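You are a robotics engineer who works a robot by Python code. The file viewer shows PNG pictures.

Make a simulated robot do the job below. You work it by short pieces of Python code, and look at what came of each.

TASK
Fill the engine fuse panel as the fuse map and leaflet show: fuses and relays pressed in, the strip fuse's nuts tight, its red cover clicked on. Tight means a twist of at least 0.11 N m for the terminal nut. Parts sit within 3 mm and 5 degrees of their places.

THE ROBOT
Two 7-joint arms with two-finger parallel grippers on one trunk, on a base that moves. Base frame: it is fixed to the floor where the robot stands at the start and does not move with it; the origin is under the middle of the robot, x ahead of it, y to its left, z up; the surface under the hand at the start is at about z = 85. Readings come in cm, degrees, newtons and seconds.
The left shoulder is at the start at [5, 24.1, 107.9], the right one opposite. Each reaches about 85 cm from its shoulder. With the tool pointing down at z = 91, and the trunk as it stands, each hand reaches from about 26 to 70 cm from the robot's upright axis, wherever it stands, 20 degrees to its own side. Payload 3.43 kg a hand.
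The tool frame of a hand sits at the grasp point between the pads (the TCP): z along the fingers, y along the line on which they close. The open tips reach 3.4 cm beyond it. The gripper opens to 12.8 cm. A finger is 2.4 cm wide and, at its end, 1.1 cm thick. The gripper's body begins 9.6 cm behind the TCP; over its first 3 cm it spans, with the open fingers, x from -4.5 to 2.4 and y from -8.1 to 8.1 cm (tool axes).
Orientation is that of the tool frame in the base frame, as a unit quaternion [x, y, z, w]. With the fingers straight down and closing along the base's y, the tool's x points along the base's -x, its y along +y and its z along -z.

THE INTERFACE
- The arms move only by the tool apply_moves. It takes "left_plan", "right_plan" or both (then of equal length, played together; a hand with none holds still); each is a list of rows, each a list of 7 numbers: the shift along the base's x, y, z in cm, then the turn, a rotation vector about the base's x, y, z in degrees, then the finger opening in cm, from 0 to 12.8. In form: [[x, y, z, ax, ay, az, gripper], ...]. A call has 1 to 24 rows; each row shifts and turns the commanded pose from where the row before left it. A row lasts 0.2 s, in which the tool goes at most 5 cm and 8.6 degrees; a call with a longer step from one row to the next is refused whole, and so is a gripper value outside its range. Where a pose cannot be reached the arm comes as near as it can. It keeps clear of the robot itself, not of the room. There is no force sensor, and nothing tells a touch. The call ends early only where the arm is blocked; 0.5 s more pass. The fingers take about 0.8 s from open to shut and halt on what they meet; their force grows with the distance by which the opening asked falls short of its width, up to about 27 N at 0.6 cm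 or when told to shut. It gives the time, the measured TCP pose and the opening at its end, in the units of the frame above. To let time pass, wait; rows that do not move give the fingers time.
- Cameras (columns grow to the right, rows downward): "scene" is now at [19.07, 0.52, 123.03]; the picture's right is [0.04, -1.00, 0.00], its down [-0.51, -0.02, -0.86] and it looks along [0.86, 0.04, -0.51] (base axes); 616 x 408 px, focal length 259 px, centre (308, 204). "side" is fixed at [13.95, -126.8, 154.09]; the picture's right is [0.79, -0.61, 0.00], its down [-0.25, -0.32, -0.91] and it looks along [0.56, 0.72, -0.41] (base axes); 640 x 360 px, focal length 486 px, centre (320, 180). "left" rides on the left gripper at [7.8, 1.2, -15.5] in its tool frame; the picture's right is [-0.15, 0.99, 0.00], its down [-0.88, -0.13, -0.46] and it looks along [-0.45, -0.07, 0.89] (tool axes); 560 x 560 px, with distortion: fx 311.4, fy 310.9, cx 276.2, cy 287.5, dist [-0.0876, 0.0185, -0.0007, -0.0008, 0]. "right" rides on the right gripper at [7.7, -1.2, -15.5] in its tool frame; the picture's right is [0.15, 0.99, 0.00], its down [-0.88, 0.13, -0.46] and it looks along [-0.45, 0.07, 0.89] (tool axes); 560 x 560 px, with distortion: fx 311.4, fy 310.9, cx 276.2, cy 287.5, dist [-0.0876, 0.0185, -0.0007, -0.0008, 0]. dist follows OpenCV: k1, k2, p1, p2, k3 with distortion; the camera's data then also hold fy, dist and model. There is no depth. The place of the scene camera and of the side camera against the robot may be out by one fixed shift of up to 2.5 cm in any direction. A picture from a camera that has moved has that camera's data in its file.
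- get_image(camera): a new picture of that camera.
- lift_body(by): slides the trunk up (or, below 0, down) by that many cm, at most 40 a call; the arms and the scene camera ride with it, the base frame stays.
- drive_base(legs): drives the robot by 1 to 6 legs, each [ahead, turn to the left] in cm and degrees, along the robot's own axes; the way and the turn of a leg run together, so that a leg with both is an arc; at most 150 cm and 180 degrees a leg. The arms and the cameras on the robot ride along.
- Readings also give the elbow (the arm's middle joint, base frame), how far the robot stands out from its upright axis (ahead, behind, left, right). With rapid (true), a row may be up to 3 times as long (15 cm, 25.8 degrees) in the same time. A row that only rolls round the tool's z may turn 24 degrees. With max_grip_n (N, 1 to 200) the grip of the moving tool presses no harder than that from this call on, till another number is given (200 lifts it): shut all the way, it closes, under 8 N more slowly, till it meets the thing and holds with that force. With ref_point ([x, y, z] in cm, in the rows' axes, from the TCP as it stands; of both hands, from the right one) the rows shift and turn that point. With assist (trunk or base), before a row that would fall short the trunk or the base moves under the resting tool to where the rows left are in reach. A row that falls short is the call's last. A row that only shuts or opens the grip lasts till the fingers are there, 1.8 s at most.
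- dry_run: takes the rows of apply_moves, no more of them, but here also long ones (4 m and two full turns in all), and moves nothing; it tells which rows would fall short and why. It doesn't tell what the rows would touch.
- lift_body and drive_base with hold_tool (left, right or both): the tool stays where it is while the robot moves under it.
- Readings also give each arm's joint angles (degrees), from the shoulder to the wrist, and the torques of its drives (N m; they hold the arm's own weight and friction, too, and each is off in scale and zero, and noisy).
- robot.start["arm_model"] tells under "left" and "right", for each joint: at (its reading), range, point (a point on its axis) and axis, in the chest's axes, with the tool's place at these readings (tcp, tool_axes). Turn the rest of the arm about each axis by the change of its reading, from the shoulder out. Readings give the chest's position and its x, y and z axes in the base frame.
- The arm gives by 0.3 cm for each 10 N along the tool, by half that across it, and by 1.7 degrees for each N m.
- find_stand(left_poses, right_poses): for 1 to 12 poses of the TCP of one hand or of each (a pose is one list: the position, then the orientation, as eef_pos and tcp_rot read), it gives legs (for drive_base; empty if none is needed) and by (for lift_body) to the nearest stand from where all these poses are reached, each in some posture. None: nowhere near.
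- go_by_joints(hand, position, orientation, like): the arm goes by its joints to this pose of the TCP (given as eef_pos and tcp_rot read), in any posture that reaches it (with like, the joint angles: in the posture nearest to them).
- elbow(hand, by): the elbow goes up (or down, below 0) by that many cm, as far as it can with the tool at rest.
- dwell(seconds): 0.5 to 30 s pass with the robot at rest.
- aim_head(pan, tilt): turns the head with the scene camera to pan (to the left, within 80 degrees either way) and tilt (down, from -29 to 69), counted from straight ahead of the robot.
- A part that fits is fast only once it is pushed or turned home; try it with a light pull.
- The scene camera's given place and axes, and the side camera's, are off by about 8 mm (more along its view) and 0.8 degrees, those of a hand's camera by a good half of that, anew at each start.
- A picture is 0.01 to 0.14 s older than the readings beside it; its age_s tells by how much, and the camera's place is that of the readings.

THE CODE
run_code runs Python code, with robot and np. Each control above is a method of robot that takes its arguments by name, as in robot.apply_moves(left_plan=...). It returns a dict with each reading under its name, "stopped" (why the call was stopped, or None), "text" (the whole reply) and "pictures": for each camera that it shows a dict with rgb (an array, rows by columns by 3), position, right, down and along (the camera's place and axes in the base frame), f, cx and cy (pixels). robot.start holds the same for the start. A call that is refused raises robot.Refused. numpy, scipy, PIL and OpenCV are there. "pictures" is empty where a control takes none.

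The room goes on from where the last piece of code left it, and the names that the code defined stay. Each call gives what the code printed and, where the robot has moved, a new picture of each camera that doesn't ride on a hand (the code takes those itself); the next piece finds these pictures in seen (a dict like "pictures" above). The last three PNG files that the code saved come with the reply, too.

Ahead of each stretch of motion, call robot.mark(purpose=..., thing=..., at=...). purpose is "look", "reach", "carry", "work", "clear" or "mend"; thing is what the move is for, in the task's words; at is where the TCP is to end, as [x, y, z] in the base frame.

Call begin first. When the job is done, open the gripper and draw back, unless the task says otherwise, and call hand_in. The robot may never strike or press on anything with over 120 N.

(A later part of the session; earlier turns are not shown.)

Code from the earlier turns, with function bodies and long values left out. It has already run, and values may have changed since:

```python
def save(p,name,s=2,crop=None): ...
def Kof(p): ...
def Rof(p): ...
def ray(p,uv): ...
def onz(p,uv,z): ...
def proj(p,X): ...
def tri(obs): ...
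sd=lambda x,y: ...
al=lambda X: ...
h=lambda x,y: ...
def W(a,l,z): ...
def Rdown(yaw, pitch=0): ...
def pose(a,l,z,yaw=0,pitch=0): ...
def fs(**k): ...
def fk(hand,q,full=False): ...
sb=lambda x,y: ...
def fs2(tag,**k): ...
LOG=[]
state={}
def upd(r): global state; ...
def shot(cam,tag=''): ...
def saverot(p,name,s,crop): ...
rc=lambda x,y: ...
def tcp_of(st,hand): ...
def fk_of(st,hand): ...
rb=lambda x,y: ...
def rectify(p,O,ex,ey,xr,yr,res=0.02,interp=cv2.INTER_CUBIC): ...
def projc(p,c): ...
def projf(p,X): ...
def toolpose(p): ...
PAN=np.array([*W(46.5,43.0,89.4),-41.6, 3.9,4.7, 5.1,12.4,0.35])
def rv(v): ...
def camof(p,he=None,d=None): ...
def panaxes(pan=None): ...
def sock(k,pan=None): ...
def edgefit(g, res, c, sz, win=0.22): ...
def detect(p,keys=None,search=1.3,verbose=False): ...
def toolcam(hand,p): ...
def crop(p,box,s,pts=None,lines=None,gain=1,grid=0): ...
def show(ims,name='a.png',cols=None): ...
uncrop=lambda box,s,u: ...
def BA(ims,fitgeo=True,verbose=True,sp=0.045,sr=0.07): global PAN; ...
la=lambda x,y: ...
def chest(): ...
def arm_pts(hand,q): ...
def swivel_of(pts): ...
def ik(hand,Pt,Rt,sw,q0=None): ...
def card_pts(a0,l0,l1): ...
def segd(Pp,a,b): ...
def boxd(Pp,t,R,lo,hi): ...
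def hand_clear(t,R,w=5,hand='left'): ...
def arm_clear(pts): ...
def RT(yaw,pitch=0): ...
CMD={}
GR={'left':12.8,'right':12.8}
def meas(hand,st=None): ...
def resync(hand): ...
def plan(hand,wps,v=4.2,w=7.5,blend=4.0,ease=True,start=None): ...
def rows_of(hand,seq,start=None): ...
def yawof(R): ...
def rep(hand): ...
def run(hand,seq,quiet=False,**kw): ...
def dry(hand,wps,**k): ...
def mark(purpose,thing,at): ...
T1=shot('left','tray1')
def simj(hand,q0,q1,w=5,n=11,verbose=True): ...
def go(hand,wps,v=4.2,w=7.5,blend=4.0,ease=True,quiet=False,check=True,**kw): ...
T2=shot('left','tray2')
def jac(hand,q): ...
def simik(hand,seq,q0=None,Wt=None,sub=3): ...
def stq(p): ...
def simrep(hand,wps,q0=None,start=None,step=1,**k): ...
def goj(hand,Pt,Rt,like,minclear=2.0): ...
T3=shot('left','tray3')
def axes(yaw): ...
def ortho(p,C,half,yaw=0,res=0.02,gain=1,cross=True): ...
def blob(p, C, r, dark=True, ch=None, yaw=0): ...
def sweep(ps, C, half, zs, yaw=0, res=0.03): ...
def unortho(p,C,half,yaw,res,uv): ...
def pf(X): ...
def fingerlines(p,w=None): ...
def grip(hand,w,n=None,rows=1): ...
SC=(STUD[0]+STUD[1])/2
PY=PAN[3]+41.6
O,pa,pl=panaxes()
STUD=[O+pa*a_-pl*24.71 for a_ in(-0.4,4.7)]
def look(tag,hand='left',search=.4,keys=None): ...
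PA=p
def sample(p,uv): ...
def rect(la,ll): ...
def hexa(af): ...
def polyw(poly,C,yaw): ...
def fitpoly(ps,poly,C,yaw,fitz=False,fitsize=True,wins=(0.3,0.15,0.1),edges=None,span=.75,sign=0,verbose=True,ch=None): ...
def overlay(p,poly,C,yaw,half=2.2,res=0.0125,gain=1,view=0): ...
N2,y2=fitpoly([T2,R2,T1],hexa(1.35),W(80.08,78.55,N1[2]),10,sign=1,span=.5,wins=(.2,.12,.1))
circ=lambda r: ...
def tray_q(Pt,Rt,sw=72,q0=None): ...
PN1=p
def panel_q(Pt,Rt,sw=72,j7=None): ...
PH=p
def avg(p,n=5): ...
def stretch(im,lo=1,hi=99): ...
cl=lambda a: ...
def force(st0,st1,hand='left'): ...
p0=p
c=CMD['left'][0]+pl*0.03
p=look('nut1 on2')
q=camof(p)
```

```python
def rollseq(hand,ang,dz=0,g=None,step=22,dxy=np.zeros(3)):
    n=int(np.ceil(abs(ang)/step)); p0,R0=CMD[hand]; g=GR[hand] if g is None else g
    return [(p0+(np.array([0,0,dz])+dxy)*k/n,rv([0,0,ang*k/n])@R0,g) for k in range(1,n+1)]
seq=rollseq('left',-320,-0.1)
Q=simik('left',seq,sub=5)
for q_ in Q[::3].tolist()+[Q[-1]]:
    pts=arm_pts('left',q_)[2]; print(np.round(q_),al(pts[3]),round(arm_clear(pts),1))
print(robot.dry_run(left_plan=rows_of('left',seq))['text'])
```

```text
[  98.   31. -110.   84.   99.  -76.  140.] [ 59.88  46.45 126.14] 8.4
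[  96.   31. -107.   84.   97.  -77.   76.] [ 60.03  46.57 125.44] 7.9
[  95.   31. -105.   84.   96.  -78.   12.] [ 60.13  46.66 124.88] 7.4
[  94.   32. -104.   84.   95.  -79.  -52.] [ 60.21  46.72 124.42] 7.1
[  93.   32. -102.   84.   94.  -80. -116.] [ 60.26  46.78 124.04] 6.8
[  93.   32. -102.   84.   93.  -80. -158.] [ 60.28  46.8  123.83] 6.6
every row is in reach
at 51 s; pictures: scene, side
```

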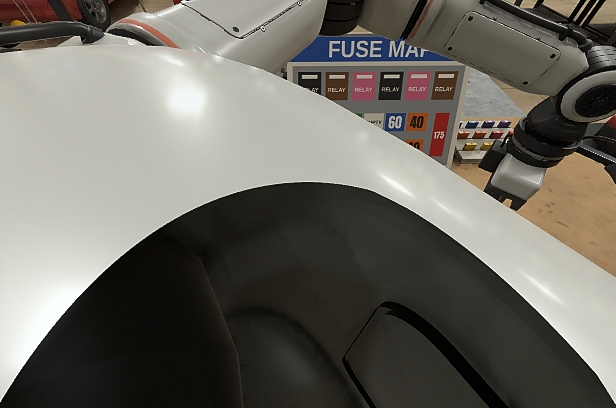

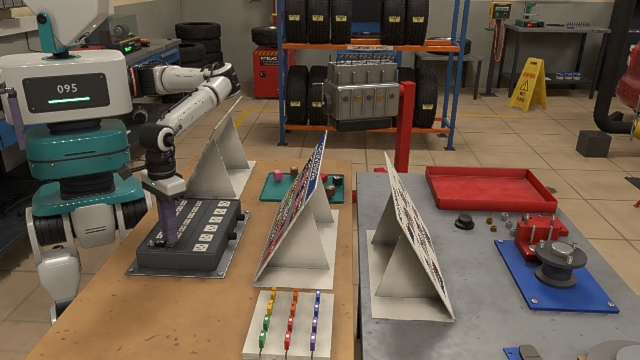

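```python
try:
    run('left',rollseq('left',-300,-0.1))
except robot.Refused as e:
    print('refused',e)
p=look('nut1 s1'); q=camof(p); print('tool',pf(q['t'])-pf(STUD[1]),force(PH['st'],p['st']))
show([crop(avg(p,3),(215,185,345,325),6,gain=1.4)])
```

```text
t=54.5 left at [51.12 18.65 95.44] yaw 110.4 err [-0.05  0.06  0.2 ] [ 0.08 -0.17  0.36] w 1.21 q [  94.   32. -102.   85.   94.  -80. -138.] elb [ 60.   46.8 123.7] stop None
nut1 s1 n 3 rms 0.04 d [ 0.   -0.06 -0.02 -0.03  0.02  0.13] tool-cmd [-0.01  0.01  0.19]
tool [-0.01 -0.01  5.19] (array([0.64, 4.29, 5.41]), array([-1.54, -0.98, -0.52,  0.39, -0.36,  1.  , -0.03]))
at 55 s; pictures: scene, side, a.png
```

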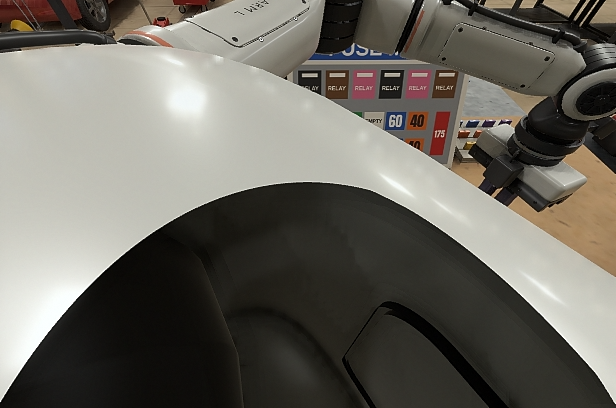

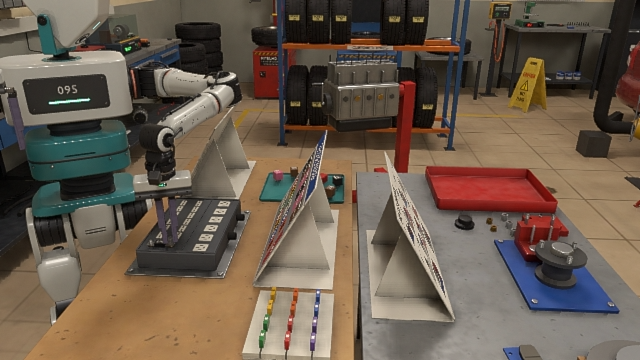

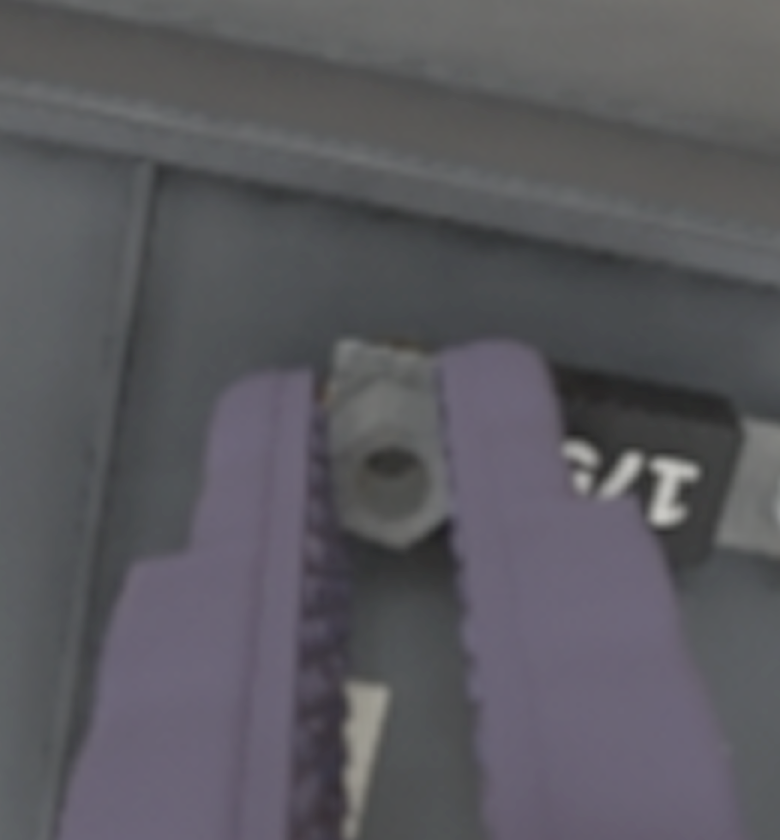

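```python
def seqgrip(hand,g): return [(CMD[hand][0].copy(),CMD[hand][1].copy(),g)]
run('left',seqgrip('left',2.2)+rollseq('left',300,0.15,2.2,step=23.5))
p=look('nut1 back1'); q=camof(p); print('tool',pf(q['t'])-pf(STUD[1]),force(PH['st'],p['st']))
avg(p,3)
def nutz(p,k,zt,yaw):
    q=camof(p); Nq,yq=fitpoly([p],hexa(1.35),STUD[k]+[0,0,zt],yaw,span=.5,wins=(.15,.1),fitsize=False,verbose=False,edges=[1,2,3,4])
    o=q['position']; v=Nq-o; s=((STUD[k]-o)[:2]@v[:2])/(v[:2]@v[:2]); X=o+v*s
    print('nut top',pf(X)-pf(STUD[k]),'yaw %.1f'%yq); return Nq,yq
Nq,yq=nutz(p,1,2.44,50)
show([crop(p,(240,210,320,300),8,gain=1.4),crop(p,(240,210,320,300),8,gain=1.4,lines=[projf(q,cl(polyw(hexa(1.35),Nq,yq)))])])
```

```text
t=58.2 left at [51.15 18.61 95.41] yaw 49.9 err [-0.02  0.02  0.02] [ 0.08 -0.22 -0.06] w 2.22 q [  99.   31. -111.   85.  100.  -75.  161.] elb [ 59.9  46.1 126.4] stop None
nut1 back1 n 3 rms 0.02 d [-0.07  0.05 -0.    0.01  0.01 -0.  ] tool-cmd [-0.12 -0.   -0.06]
tool [-0.12 -0.03  5.09] (array([-0.32, -0.08,  0.4 ]), array([ 0.24,  0.09, -0.48, -0.07, -0.02, -0.01, -0.06]))
nut top [-0.01  0.01  2.51] yaw 51.0
at 58 s; pictures: scene, side, a.png
```

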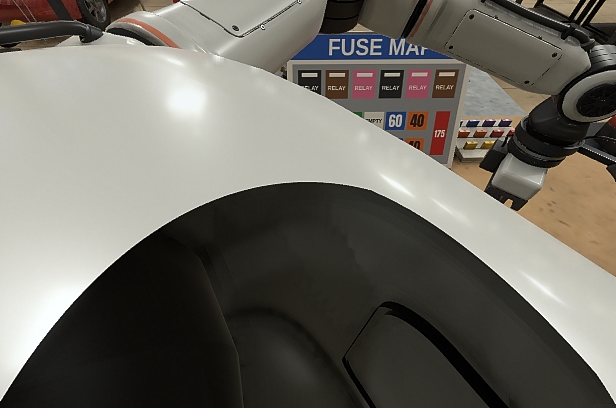

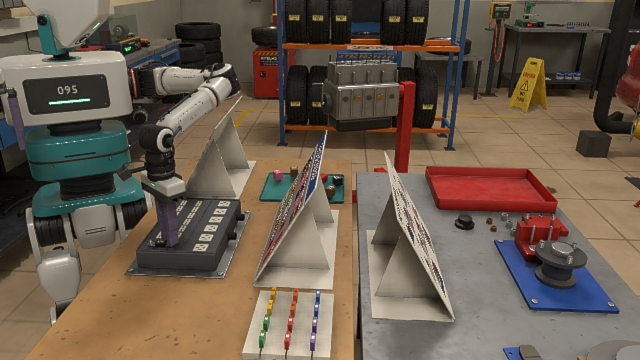

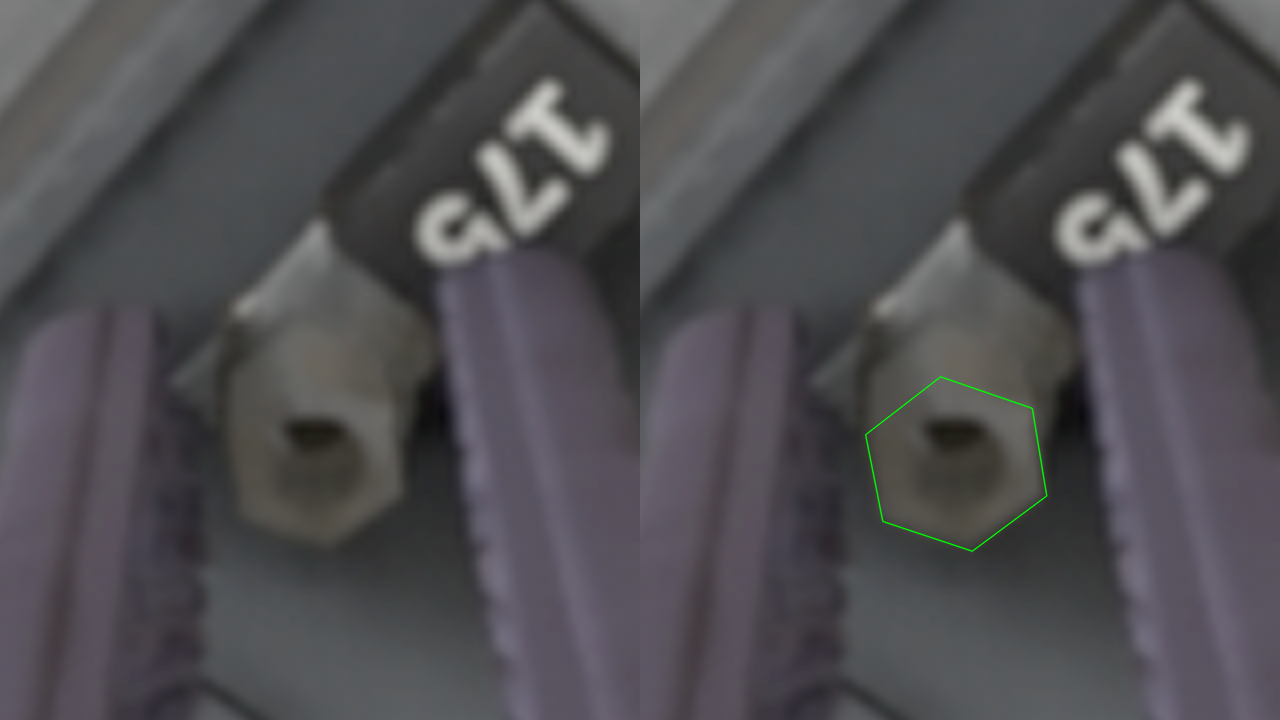

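```python
def stroke(k,ang=-300,feed=-0.1,pre=np.zeros(3),tag='stroke',step=22):
    seq=[]
    if np.abs(pre).max()>0: seq=[(CMD['left'][0]+pre,CMD['left'][1].copy(),GR['left'])]
    p0=CMD['left'][0]+pre; seq.append((p0,CMD['left'][1].copy(),0.0))
    n=int(np.ceil(abs(ang)/step)); R0=CMD['left'][1]
    seq+=[(p0+np.array([0,0,feed])*i/n,rv([0,0,ang*i/n])@R0,0.0) for i in range(1,n+1)]
    run('left',seq); p=look(tag); q=camof(p); print('tool',pf(q['t'])-pf(STUD[k]),force(PH['st'],p['st'])); return p
def back(k,zt,ang=300,tag='back',dz=0):
    run('left',seqgrip('left',2.2)+rollseq('left',ang,dz,2.2,step=23.5))
    p=look(tag); q=camof(p); print('tool',pf(q['t'])-pf(STUD[k])); avg(p,3)
    Nq,yq=nutz(p,k,zt,yawof(q['R']))
    return p,crop(p,(245,215,315,295),6,gain=1.4,lines=[projf(q,cl(polyw(hexa(1.35),Nq,yq)))])
p=stroke(1,pre=pa*0.07+[0,0,0.12])
i1=crop(avg(p,2),(245,215,315,295),6,gain=1.4)
p,i2=back(1,2.4)
show([i1,i2])
```

```text
t=62.3 left at [51.19 18.66 95.26] yaw 109.6 err [-0.05  0.06 -0.16] [ 0.21 -0.06 -0.41] w 1.2 q [  92.   32. -101.   84.   93.  -81. -139.] elb [ 60.5  47.  124.1] stop None
stroke n 3 rms 0.04 d [-0.04 -0.05  0.03 -0.   -0.    0.07] tool-cmd [-0.07 -0.02 -0.1 ]
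tool [ 0.   -0.04  5.07] (array([-0.03,  2.93, -0.1 ]), array([ 0.38, -0.45,  1.02, -0.23, -0.32,  0.61,  0.03]))
t=66.1 left at [51.24 18.59 95.31] yaw 50.0 err [-0.   0.  -0.1] [-0.05 -0.01  0.03] w 2.23 q [  99.   31. -110.   85.   99.  -75.  161.] elb [ 59.8  46.5 125.9] stop None
back n 4 rms 0.03 d [-0.07  0.   -0.06 -0.05  0.    0.04] tool-cmd [-0.08 -0.07 -0.2 ]
tool [-0.01 -0.09  4.97]
nut top [-0.01  0.01  2.38] yaw 49.3
at 66 s; pictures: scene, side, a.png
```

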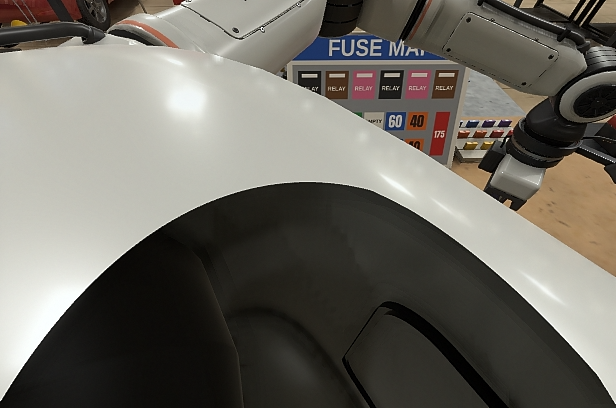

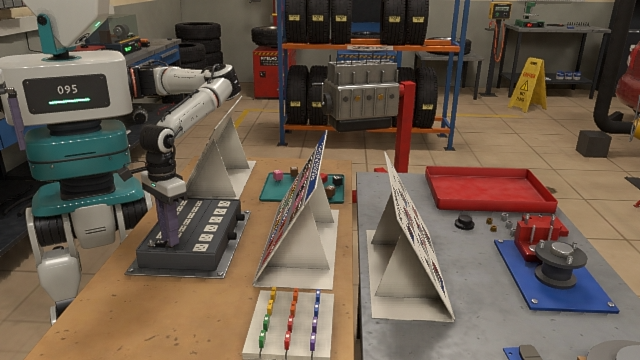

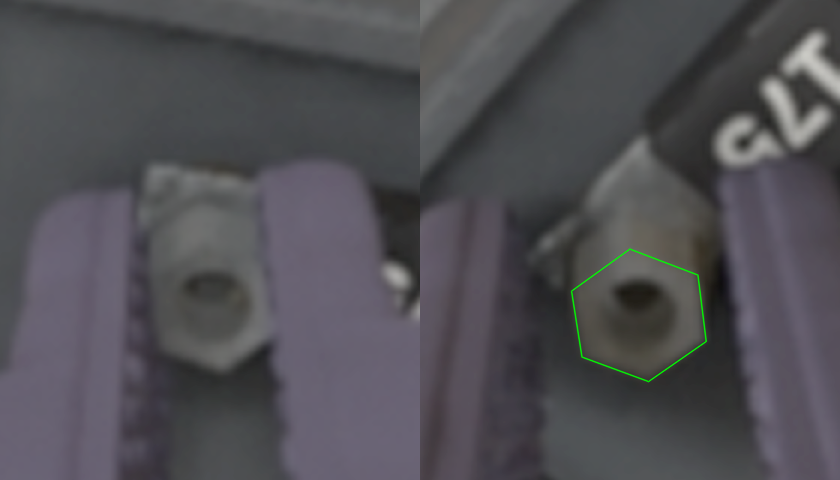

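```python
p=stroke(1,pre=pl*0.05+[0,0,0.12])
i1=crop(avg(p,2),(245,215,315,295),6,gain=1.4)
if state['left_width']<1.28:
    p,i2=back(1,2.28); show([i1,i2])
else: show([i1])
```

```text
t=70.2 left at [51.19 18.62 95.29] yaw 110.0 err [-0.05 -0.02 -0.15] [ 0.11 -0.04  0.03] w 1.23 q [  93.   32. -102.   85.   94.  -81. -138.] elb [ 60.3  46.9 124.1] stop None
stroke n 3 rms 0.05 d [-0.04 -0.06 -0.04 -0.    0.01 -0.02] tool-cmd [-0.04 -0.12 -0.2 ]
tool [ 0.03 -0.1   4.99] (array([-0.51, -0.37, -1.73]), array([ 0.4 ,  0.22,  0.66,  0.19, -0.2 , -0.17,  0.05]))
t=73.9 left at [51.23 18.63 95.28] yaw 50.2 err [-0.01 -0.01 -0.15] [ 0.24 -0.07  0.2 ] w 2.19 q [  98.   31. -110.   84.   99.  -76.  161.] elb [ 60.   46.2 126. ] stop None
back n 4 rms 0.02 d [-0.08 -0.03  0.05  0.03 -0.   -0.04] tool-cmd [-0.07 -0.09 -0.17]
tool [-0.   -0.07  5.02]
nut top [-0.02  0.02  2.32] yaw 48.3
at 74 s; pictures: scene, side, a.png
```

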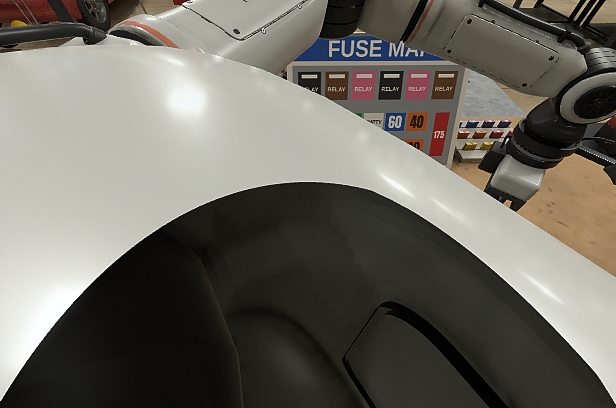

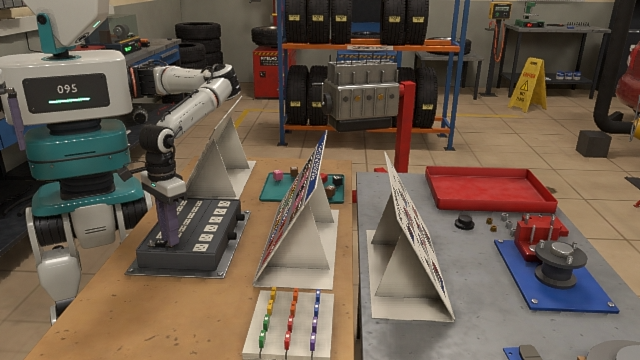

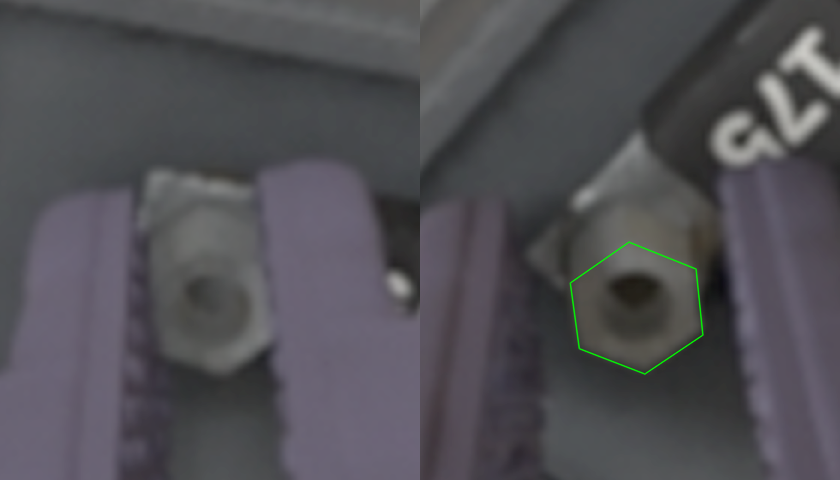

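```python
def more(k,ang,feed):
    run('left',rollseq('left',ang,feed,0.0),quiet=True)
    print('yaw %.0f'%yawof(CMD['left'][1]),'w',state['left_width'],'t7',state['left_joint torques'][6],'j7',state['left_joint angles'][6])
def stroke3(k,pre=np.zeros(3),parts=3):
    seq=[]
    if np.abs(pre).max()>0: seq=[(CMD['left'][0]+pre,CMD['left'][1].copy(),GR['left'])]
    p0=CMD['left'][0]+pre; R0=CMD['left'][1].copy(); seq.append((p0,R0,0.0)); ang=-300/parts; n=int(np.ceil(-ang/22))
    seq+=[(p0+np.array([0,0,-.1/parts])*i/n,rv([0,0,ang*i/n])@R0,0.0) for i in range(1,n+1)]
    run('left',seq,quiet=True); print('yaw %.0f'%yawof(CMD['left'][1]),'w',state['left_width'],'t7',state['left_joint torques'][6])
    for i in range(parts-1):
        if state['left_width']>1.27: break
        more(k,ang,-.1/parts)
    p=look('stroke'); q=camof(p); print('tool',pf(q['t'])-pf(STUD[k]),force(PH['st'],p['st'])); return p
p=stroke3(1)
i1=crop(avg(p,2),(245,215,315,295),6,gain=1.4)
if state['left_width']<1.27:
    p,i2=back(1,2.2); show([i1,i2])
else: show([i1])
```

```text
yaw -50 w 1.21 t7 -0.08
yaw -150 w 1.21 t7 -0.08 j7 -38.5
yaw 110 w 1.21 t7 -0.11 j7 -138.4
stroke n 3 rms 0.04 d [-0.02 -0.02  0.04  0.   -0.01  0.07] tool-cmd [-0.05 -0.06 -0.16]
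tool [ 0.02 -0.03  4.93] (array([-2.91, -0.23,  1.15]), array([-0.25,  0.25, -0.78, -0.63, -0.78, -0.41, -0.04]))
t=82.2 left at [51.27 19.4  95.1 ] yaw 50.0 err [ 0.03  0.76 -0.23] [ 1.2   0.09 -0.03] w 2.38 q [  98.   31. -110.   85.   99.  -76.  161.] elb [ 59.8  46.5 125.8] stop None
back n 5 rms 0.03 d [-0.08 -0.04 -0.06  0.01  0.04 -0.08] tool-cmd [ 0.02  0.7  -0.28]
tool [0.09 0.72 4.81]
nut top [-0.01  0.01  2.19] yaw 48.5
at 82 s; pictures: scene, side, a.png
```

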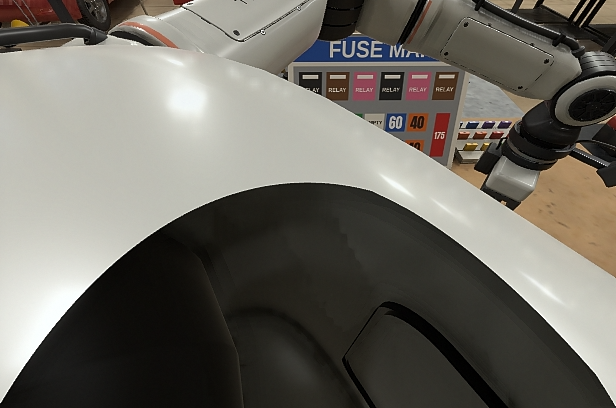

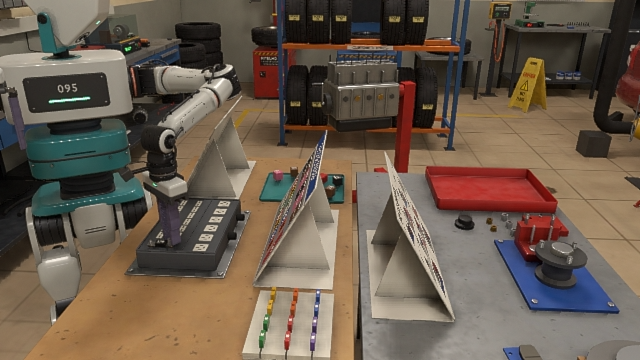

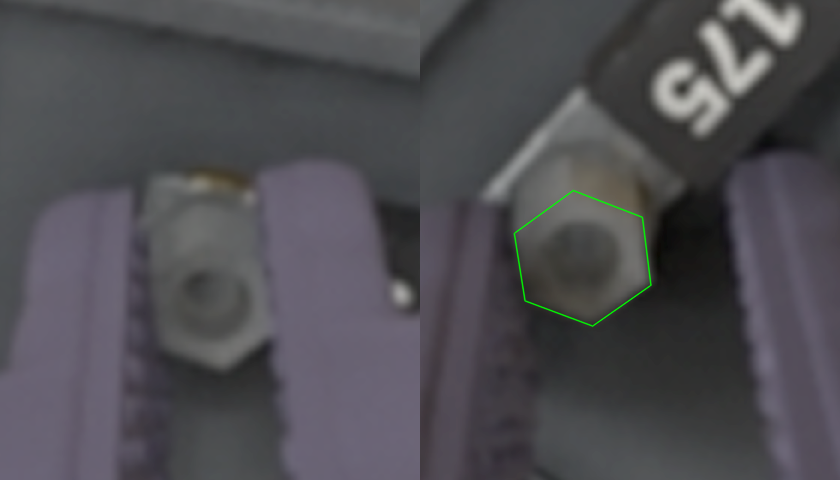

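```python
print(force(PH['st'],p['st']))
tags=[(x['id'],x['tag']) for x in LOG[-14:]]; print(tags)
byt=lambda t,i=-1:[x for x in LOG if x['tag']==t][i]
pp=[PA,byt('nut1 hover stud'),byt('nut1 back1'),byt('back',0),byt('back',1),p]
show([ortho(x,SC+[0,0,1.15],(2.2,4.2),PY,0.0167,gain=1.4) for x in pp])
print(sweep([PA,byt('nut1 hover stud')],SC,(0.5,0.9),np.arange(90.9,92.2,.03),PY))
print(sweep([PA,p],SC,(0.5,0.9),np.arange(90.9,92.2,.03),PY),PAN[2])
show([crop(p,(215,185,345,325),6,gain=1.4,lines=fingerlines(p))],'b.png')
```

```text
(array([-0.62, 17.46,  5.47]), array([ 1.87, -2.18,  2.66, -3.19, -1.38,  3.87,  0.18]))
[(24, 'after strip'), (25, 'nut1 hover'), (26, 'nut1 pre'), (27, 'nut1 hover stud'), (28, 'nut1 on'), (29, 'nut1 on2'), (30, 'nut1 s1'), (31, 'nut1 back1'), (32, 'stroke'), (33, 'back'), (34, 'stroke'), (35, 'back'), (36, 'stroke'), (37, 'back')]
(91.59, 0.976)
(91.35, 0.455) 90.2429696433046
at 82 s; pictures: a.png, b.png
```

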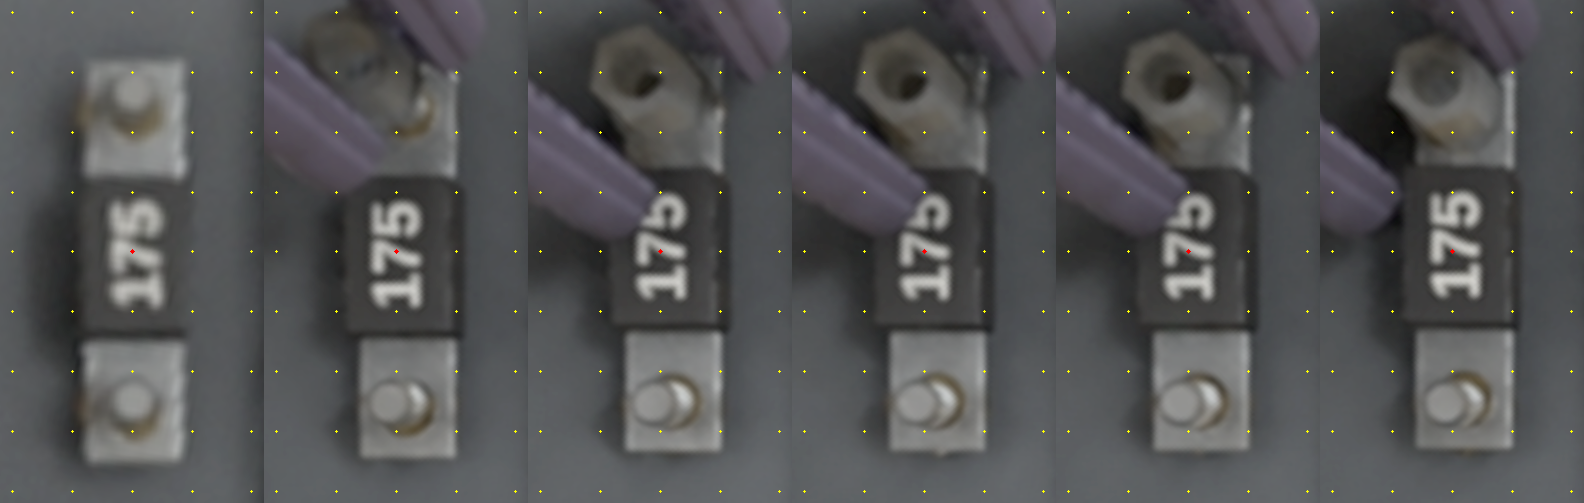

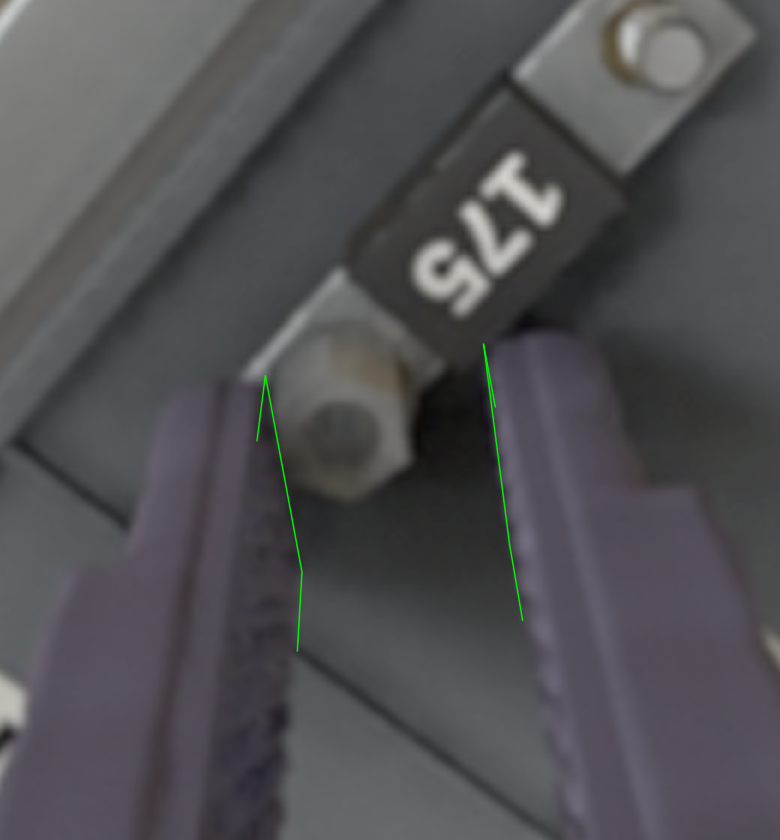

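```python
mark('mend','terminal nut',STUD[1]+[0,0,5.1])
go('left',[(CMD['left'][0]+[0,0,0.33],None,None,.17)],check=False)
p=look('freed'); q=camof(p); print('tool',pf(q['t'])-pf(STUD[1]),force(PH['st'],p['st'])); avg(p,3)
Nq,yq=nutz(p,1,2.2,50)
show([crop(p,(215,185,345,325),5,gain=1.4,lines=fingerlines(p)),ortho(p,SC+[0,0,1.15],(2.2,4.2),PY,0.0125,gain=1.4)])
```

```text
t=83.3 left at [51.14 18.64 95.48] yaw 49.9 err [-0.1  -0.   -0.18] [ 0.    0.05 -0.12] w 2.22 q [  98.   31. -109.   85.   99.  -76.  161.] elb [ 59.9  46.5 126.1] stop None
freed n 4 rms 0.03 d [-0.03 -0.04  0.07  0.05 -0.03  0.01] tool-cmd [-0.04 -0.1  -0.15]
tool [ 0.03 -0.07  5.27] (array([0.02, 0.18, 0.46]), array([-0.02,  0.27, -0.15,  0.3 , -0.04,  0.08,  0.01]))
nut top [-0.01  0.01  1.73] yaw 61.5
at 83 s; pictures: scene, side, a.png
```

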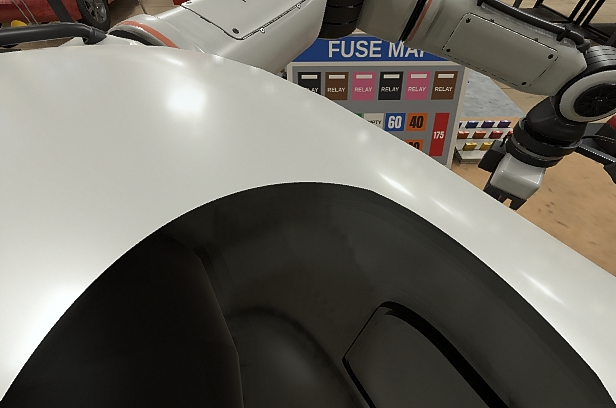

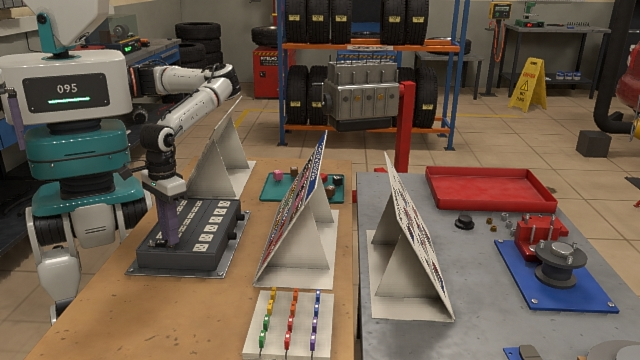

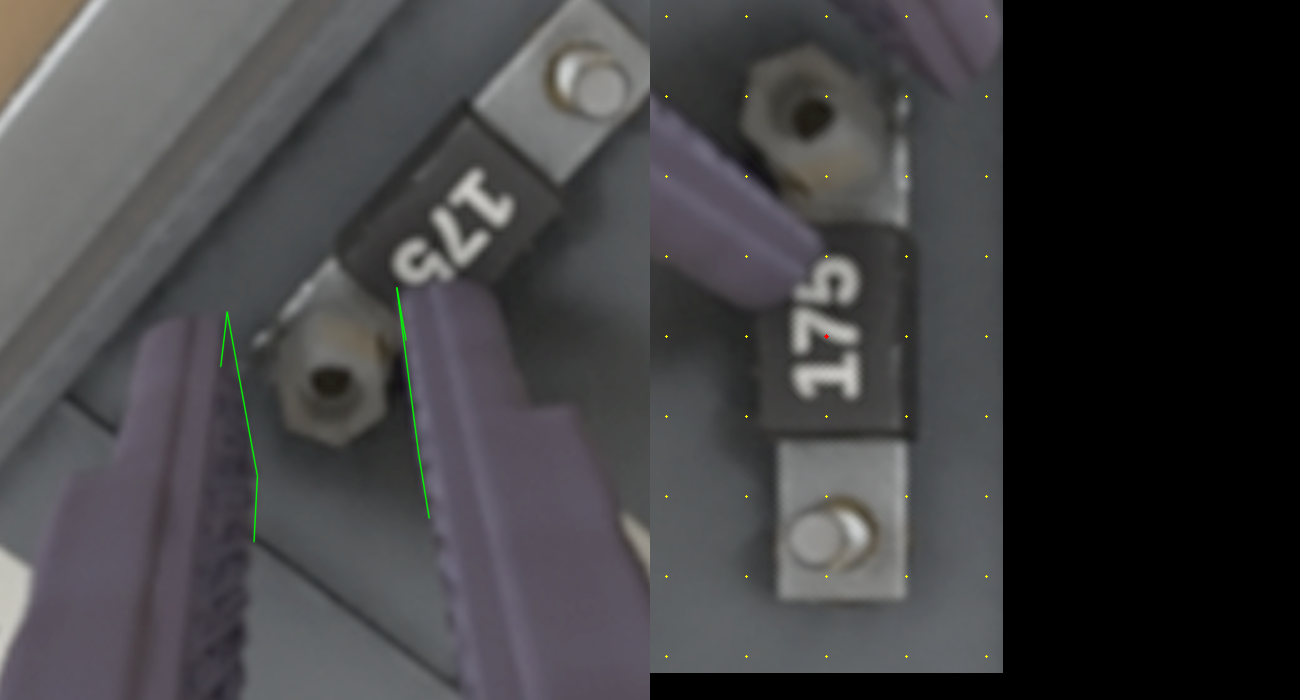

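```python
mark('work','terminal nut',STUD[1]+[0,0,5.0])
p=stroke3(1,pre=pl*0.03+[0,0,-0.15])
i1=crop(avg(p,2),(235,205,325,305),7,gain=1.4); show([i1])
```

```text
yaw -50 w 1.22 t7 -0.03
yaw -150 w 1.22 t7 -0.05 j7 -38.5
yaw 110 w 1.36 t7 -0.09 j7 -138.1
stroke n 3 rms 0.06 d [-0.04 -0.06  0.04  0.   -0.01  0.08] tool-cmd [-0.03 -0.13 -0.15]
tool [ 0.04 -0.07  5.02] (array([-1.99, -2.39,  1.71]), array([-1.19,  0.74, -1.35, -0.2 , -0.32, -0.76, -0.02]))
at 88 s; pictures: scene, side, a.png
```

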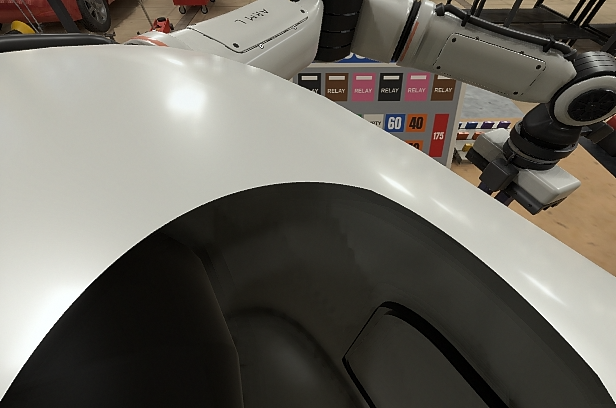

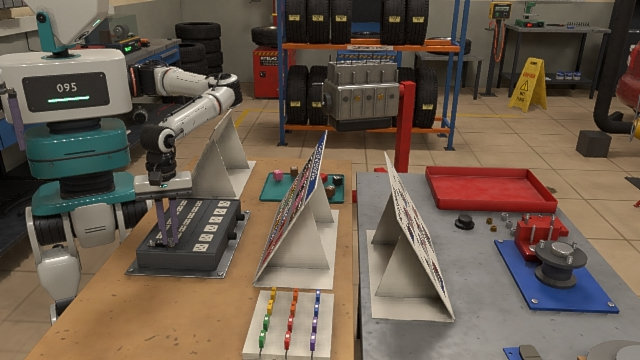

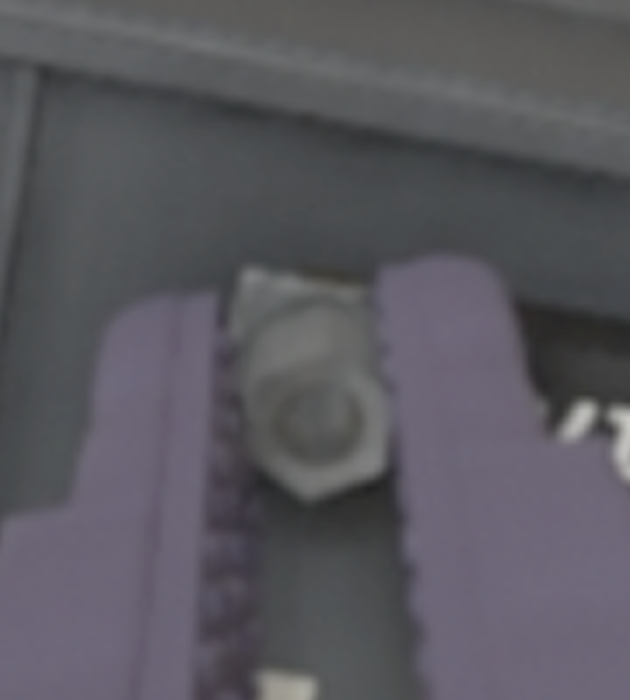

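```python
def nutang(p,k,zt=2.1):
    q=camof(p); best=None
    for y0 in(0,15,30,45):
        C,y=fitpoly([p],hexa(1.35),STUD[k]+[0,0,zt],y0,span=.5,wins=(.1,.07),fitsize=False,verbose=False)
        a,l=axes(y); Pw=polyw(hexa(1.35),C,y); mid=(Pw+np.roll(Pw,-1,0))/2; nn=mid-C; nn/=np.linalg.norm(nn,axis=1)[:,None]; tt=np.roll(Pw,-1,0)-Pw
        sc=np.mean([np.linalg.norm(sample(p,projf(q,mid+f*tt+nn*.06))-sample(p,projf(q,mid+f*tt-nn*.06)),axis=1).mean() for f in(-.4,0,.4)])
        if best is None or sc>best[0]: best=(sc,C,y)
    return best[2]%60,pf(best[1])-pf(STUD[k])
print(nutang(p,1),'hand',yawof(camof(p)['R'])%60)
ims=[crop(p,(255,230,305,290),8,gain=1.4)]
for a_ in(-15,-7):
    more(1,a_,0); p=avg(look('tight'),3); print(nutang(p,1),'hand',yawof(camof(p)['R'])%60,state['left_joint torques']); ims.append(crop(p,(255,230,305,290),8,gain=1.4))
show(ims)
```

```text
(np.float64(31.023074436618113), array([-0.  , -0.01,  2.1 ])) hand 50.23450763782995
yaw 95 w 1.22 t7 -0.13 j7 -153.5
tight n 4 rms 0.06 d [-0.01 -0.09  0.02  0.05  0.   -0.06] tool-cmd [-0.05 -0.15 -0.18]
(np.float64(33.600851893819154), array([-0.  , -0.01,  2.1 ])) hand 34.924994258351376 [9.67, 1.81, 5.29, -1.95, -0.6, -0.28, -0.13]
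yaw 88 w 1.29 t7 -0.35 j7 -159.8
tight n 3 rms 0.02 d [ 0.01 -0.05 -0.03  0.02  0.01 -0.05] tool-cmd [-0.05 -0.16 -0.22]
(np.float64(33.05219750308122), array([-0.03, -0.01,  2.1 ])) hand 28.664983064655075 [9.75, 0.98, 5.79, -1.0, -0.53, -0.53, -0.35]
at 90 s; pictures: scene, side, a.png
```

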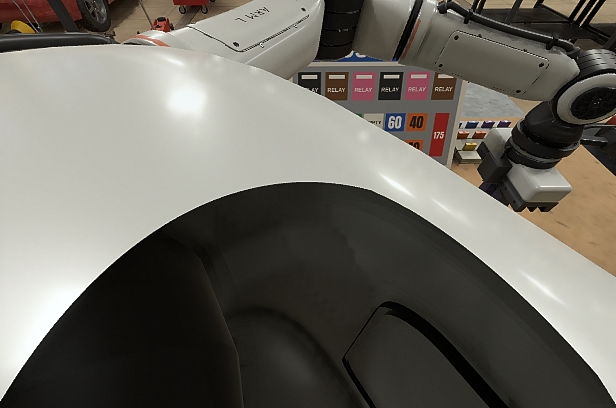

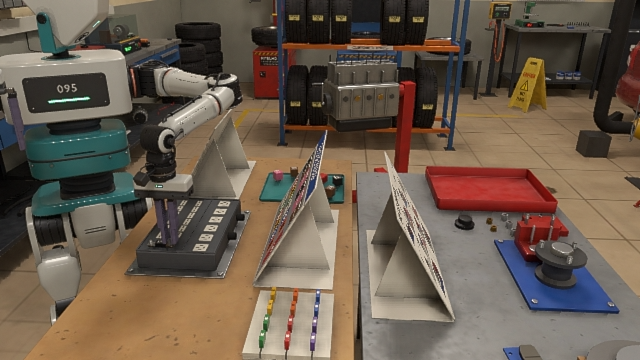

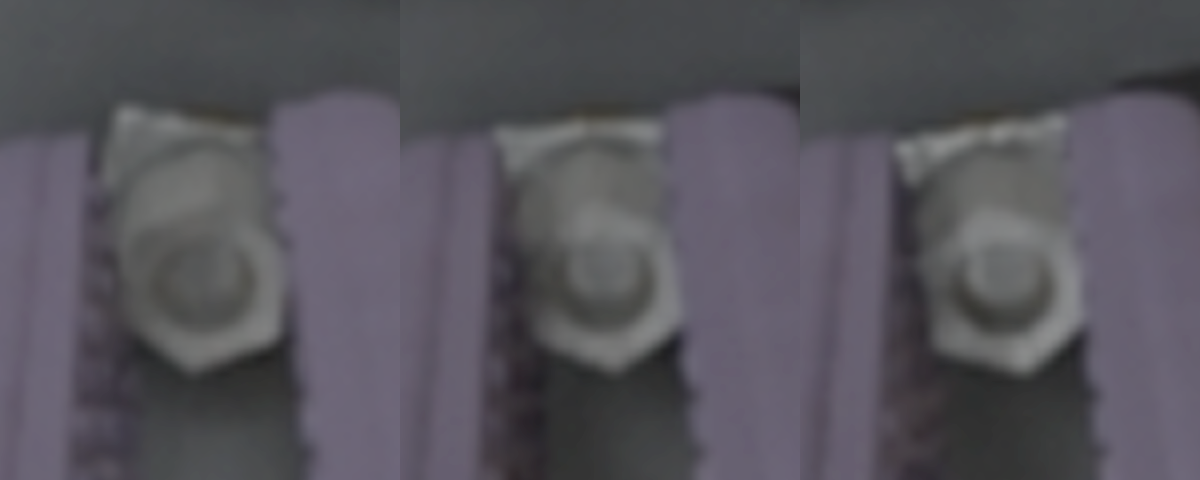

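```python
mark('clear','terminal nut',W(51,20,107))
grip('left',2.3)
c=CMD['left'][0]
go('left',[(c+[0,0,2.0],None,2.3,2),(W(51,20,107),RT(130),2.4)],blend=1)
show([ortho(x,W(67.3,80,85.7),2.5,0,0.0167,gain=1.2) for x in (T1,T2,T3,PN1)]+[ortho(x,W(66.8,56.8,85.7),2.5,0,0.0167,gain=1.2) for x in (T1,T2,T3,PN1)],'a.png',4)
print(sweep([T1,T2,T3,PN1],W(67.0,80.3,85.7),1.0,np.arange(84.5,86.5,.05)),sweep([T1,T2,T3,PN1],W(66.6,56.8,85.7),1.0,np.arange(84.5,86.5,.05)))
```

```text
grip 2.26 t 90.7 None
t=92.8 left at [ 50.92  19.97 106.64] yaw 130.0 err [-0.08 -0.03 -0.36] [-0.06 -0.1  -0.  ] w 2.36 q [ 105.   34.  -98.   88.  102.  -91. -118.] elb [ 60.6  48.6 129.4] stop None
(85.85, 0.953) (84.5, 0.846)
at 93 s; pictures: scene, side, a.png
```

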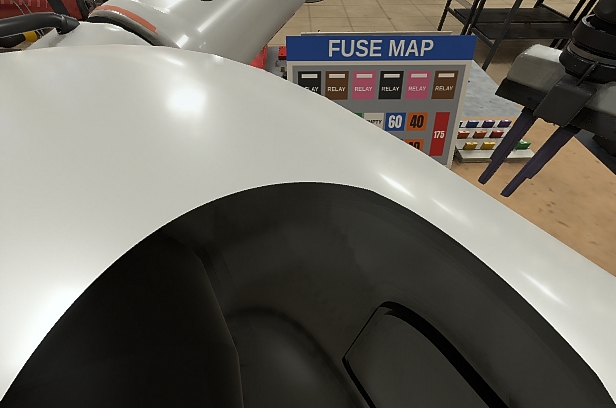

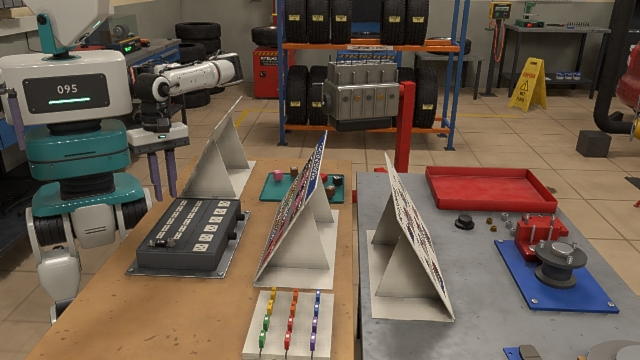

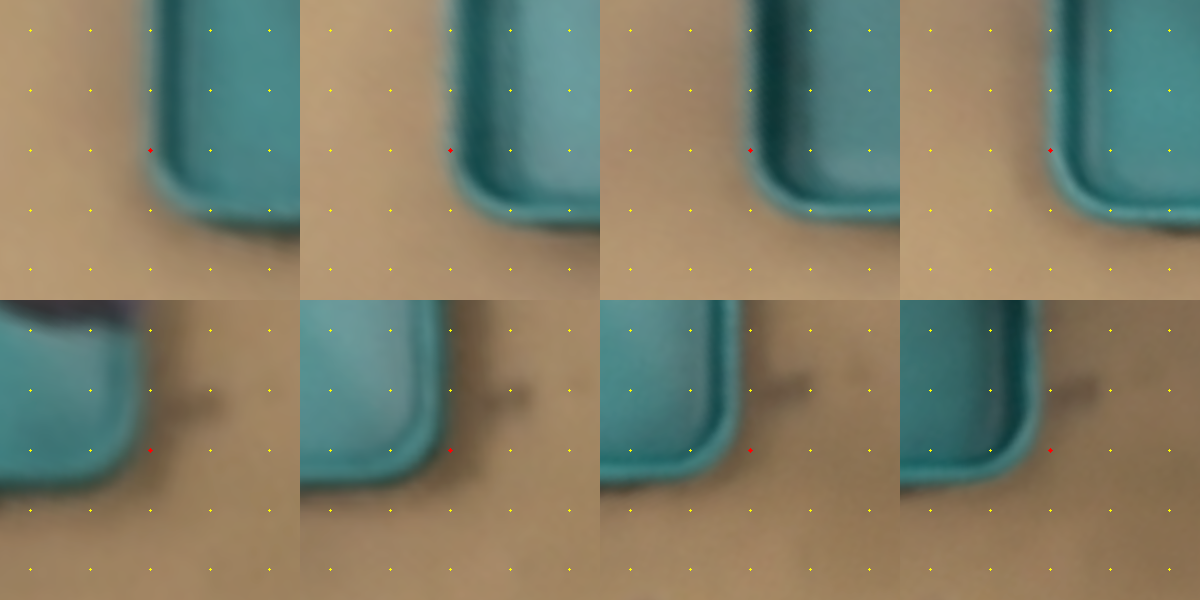

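```python
mark('reach','terminal nut',N2+[0,0,2.83])
Pt=N2*[1,1,0]+[0,0,101]; qn=tray_q(Pt,RT(-12),68,[68,113,-101,78,106,-62,10]); print(qn)
print(simj('left',state['left_joint angles'],qn,2.4))
```

```text
[ 57.9  120.35 -77.45  80.94 108.31 -77.41   8.2 ]
0.0 [ 50.88  20.03 106.64] tilt 0 yaw 130 elb [ 60.41  48.59 129.23] clear 22.8 10.5
0.1 [ 55.24  22.54 104.25] tilt 6 yaw 151 elb [ 62.59  52.4  126.7 ] clear 19.1 8.5
0.2 [ 59.58  25.91 101.77] tilt 10 yaw 173 elb [ 64.01  56.64 124.53] clear 13.9 6.9
0.3 [63.78 30.17 99.36] tilt 14 yaw -165 elb [ 64.66  61.18 122.86] clear 7.6 5.7
0.4 [67.71 35.34 97.2 ] tilt 16 yaw -142 elb [ 64.56  65.85 121.82] clear 2.9 5.0
0.5 [71.25 41.36 95.51] tilt 16 yaw -119 elb [ 63.76  70.49 121.49] clear 1.0 4.7
0.6 [74.29 48.13 94.5 ] tilt 16 yaw -96 elb [ 62.31  74.9  121.92] clear 0.0 5.0
0.7 [76.75 55.48 94.38] tilt 14 yaw -75 elb [ 60.3   78.91 123.1 ] clear 2.3 5.4
0.8 [78.55 63.19 95.33] tilt 10 yaw -54 elb [ 57.82  82.35 124.99] clear 8.6 6.6
0.9 [79.66 70.99 97.51] tilt 6 yaw -33 elb [ 54.95  85.06 127.51] clear 12.6 8.9
1.0 [ 80.06  78.56 101.  ] tilt nan yaw -12 elb [ 51.81  86.93 130.53] clear 13.3 12.3
[ 0.    4.72 94.38]
at 93 s; pictures: none, as the robot has not moved
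```

```python
for a_,l_,z_ in [(72,66,104),(72,70,104),(74,72,106),(70,66,106),(76,76,108),(72,74,106)]:
    for sw in(68,76):
        qn=tray_q(W(a_,l_,z_),RT(-12),sw,[60,118,-80,100,106,-70,20]); print(a_,l_,z_,sw,np.round(qn),simj('left',state['left_joint angles'],qn,2.4,21,False))
```

```text
72 66 104 68 [ 49. 125. -62. 109. 109. -76.  35.] [ 4.37  4.55 97.21]
72 66 104 76 [ 60. 122. -66. 109. 104. -83.  37.] [ 5.08  5.   98.92]
72 70 104 68 [ 54. 129. -68. 108. 109. -77.  29.] [ 3.67  4.82 97.01]
72 70 104 76 [ 63. 126. -71. 108. 104. -83.  31.] [ 4.2   5.23 98.8 ]
74 72 106 68 [ 52. 129. -66. 101. 111. -79.  23.] [ 3.03  4.76 97.3 ]
74 72 106 76 [ 61. 126. -68. 101. 106. -85.  25.] [ 3.09  5.16 99.12]
70 66 106 68 [ 49. 129. -60. 113. 111. -78.  37.] [ 5.72  4.69 98.45]
70 66 106 76 [ 59. 125. -63. 113. 107. -84.  39.] [  5.74   5.1  100.06]
76 76 108 68 [ 51. 130. -66.  92. 113. -82.  14.] [ 1.02  4.75 97.24]
76 76 108 76 [ 60. 127. -67.  92. 108. -88.  16.] [ 1.81  5.13 99.16]
72 74 106 68 [ 55. 133. -69. 105. 111. -79.  21.] [ 3.62  4.99 97.48]
72 74 106 76 [ 64. 131. -71. 105. 106. -85.  23.] [ 4.36  5.34 99.29]
at 93 s; pictures: none, as the robot has not moved
```

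```python
Pt=W(72,70,104); qn=tray_q(Pt,RT(-12),72,[60,118,-80,100,106,-70,20])
goj('left',Pt,RT(-12),qn)
PN2=shot('left','tray4')
def armcheck(hand,wps,**k):
    seq=plan(hand,wps,**k); Q=simik(hand,seq); c=min(arm_clear(arm_pts(hand,q_)[2]) for q_ in Q); print('arm clear %.1f'%c,np.round(Q[-1])); return c
wps=[(N2*[1,1,0]+[0,0,94],RT(-12),2.3)]
assert armcheck('left',wps)>3
go('left',wps)
p=avg(shot('left','nut2 hover'),2); q=camof(p)
Nn,yn=fitpoly([p],hexa(1.35),N2,-12,span=.5,wins=(.2,.12,.1),fitsize=False)
show([crop(p,(200,160,360,320),5,lines=[projf(q,cl(polyw(hexa(1.35),Nn,yn)))],gain=1.2)]); save(PN2,'b.png',2)
```

```text
like [ 58. 127. -69. 108. 106. -80.  30.] min clear [ 3.91  5.05 97.88]
t=96.5 left at [ 72.04  69.91 103.93] yaw -11.9 err [ 0.04 -0.09 -0.07] [-0.16  0.07  0.12] w 2.36 q [ 58. 128. -70. 108. 107. -79.  30.] elb [ 48.8  88.3 133. ] stop None
arm clear 10.3 [ 61. 116. -90.  80. 108. -67.   8.]
t=98.0 left at [80.08 78.49 94.02] yaw -12.0 err [ 0.01 -0.06  0.02] [-0.11  0.1  -0.02] w 2.36 q [ 61. 116. -90.  80. 108. -67.   8.] elb [ 53.3  86.6 128.8] stop None
fit [80.11 78.53 86.52] yaw -18.8 grow -0.000 med res 0.015 18
at 98 s; pictures: scene, side, a.png, b.png
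```

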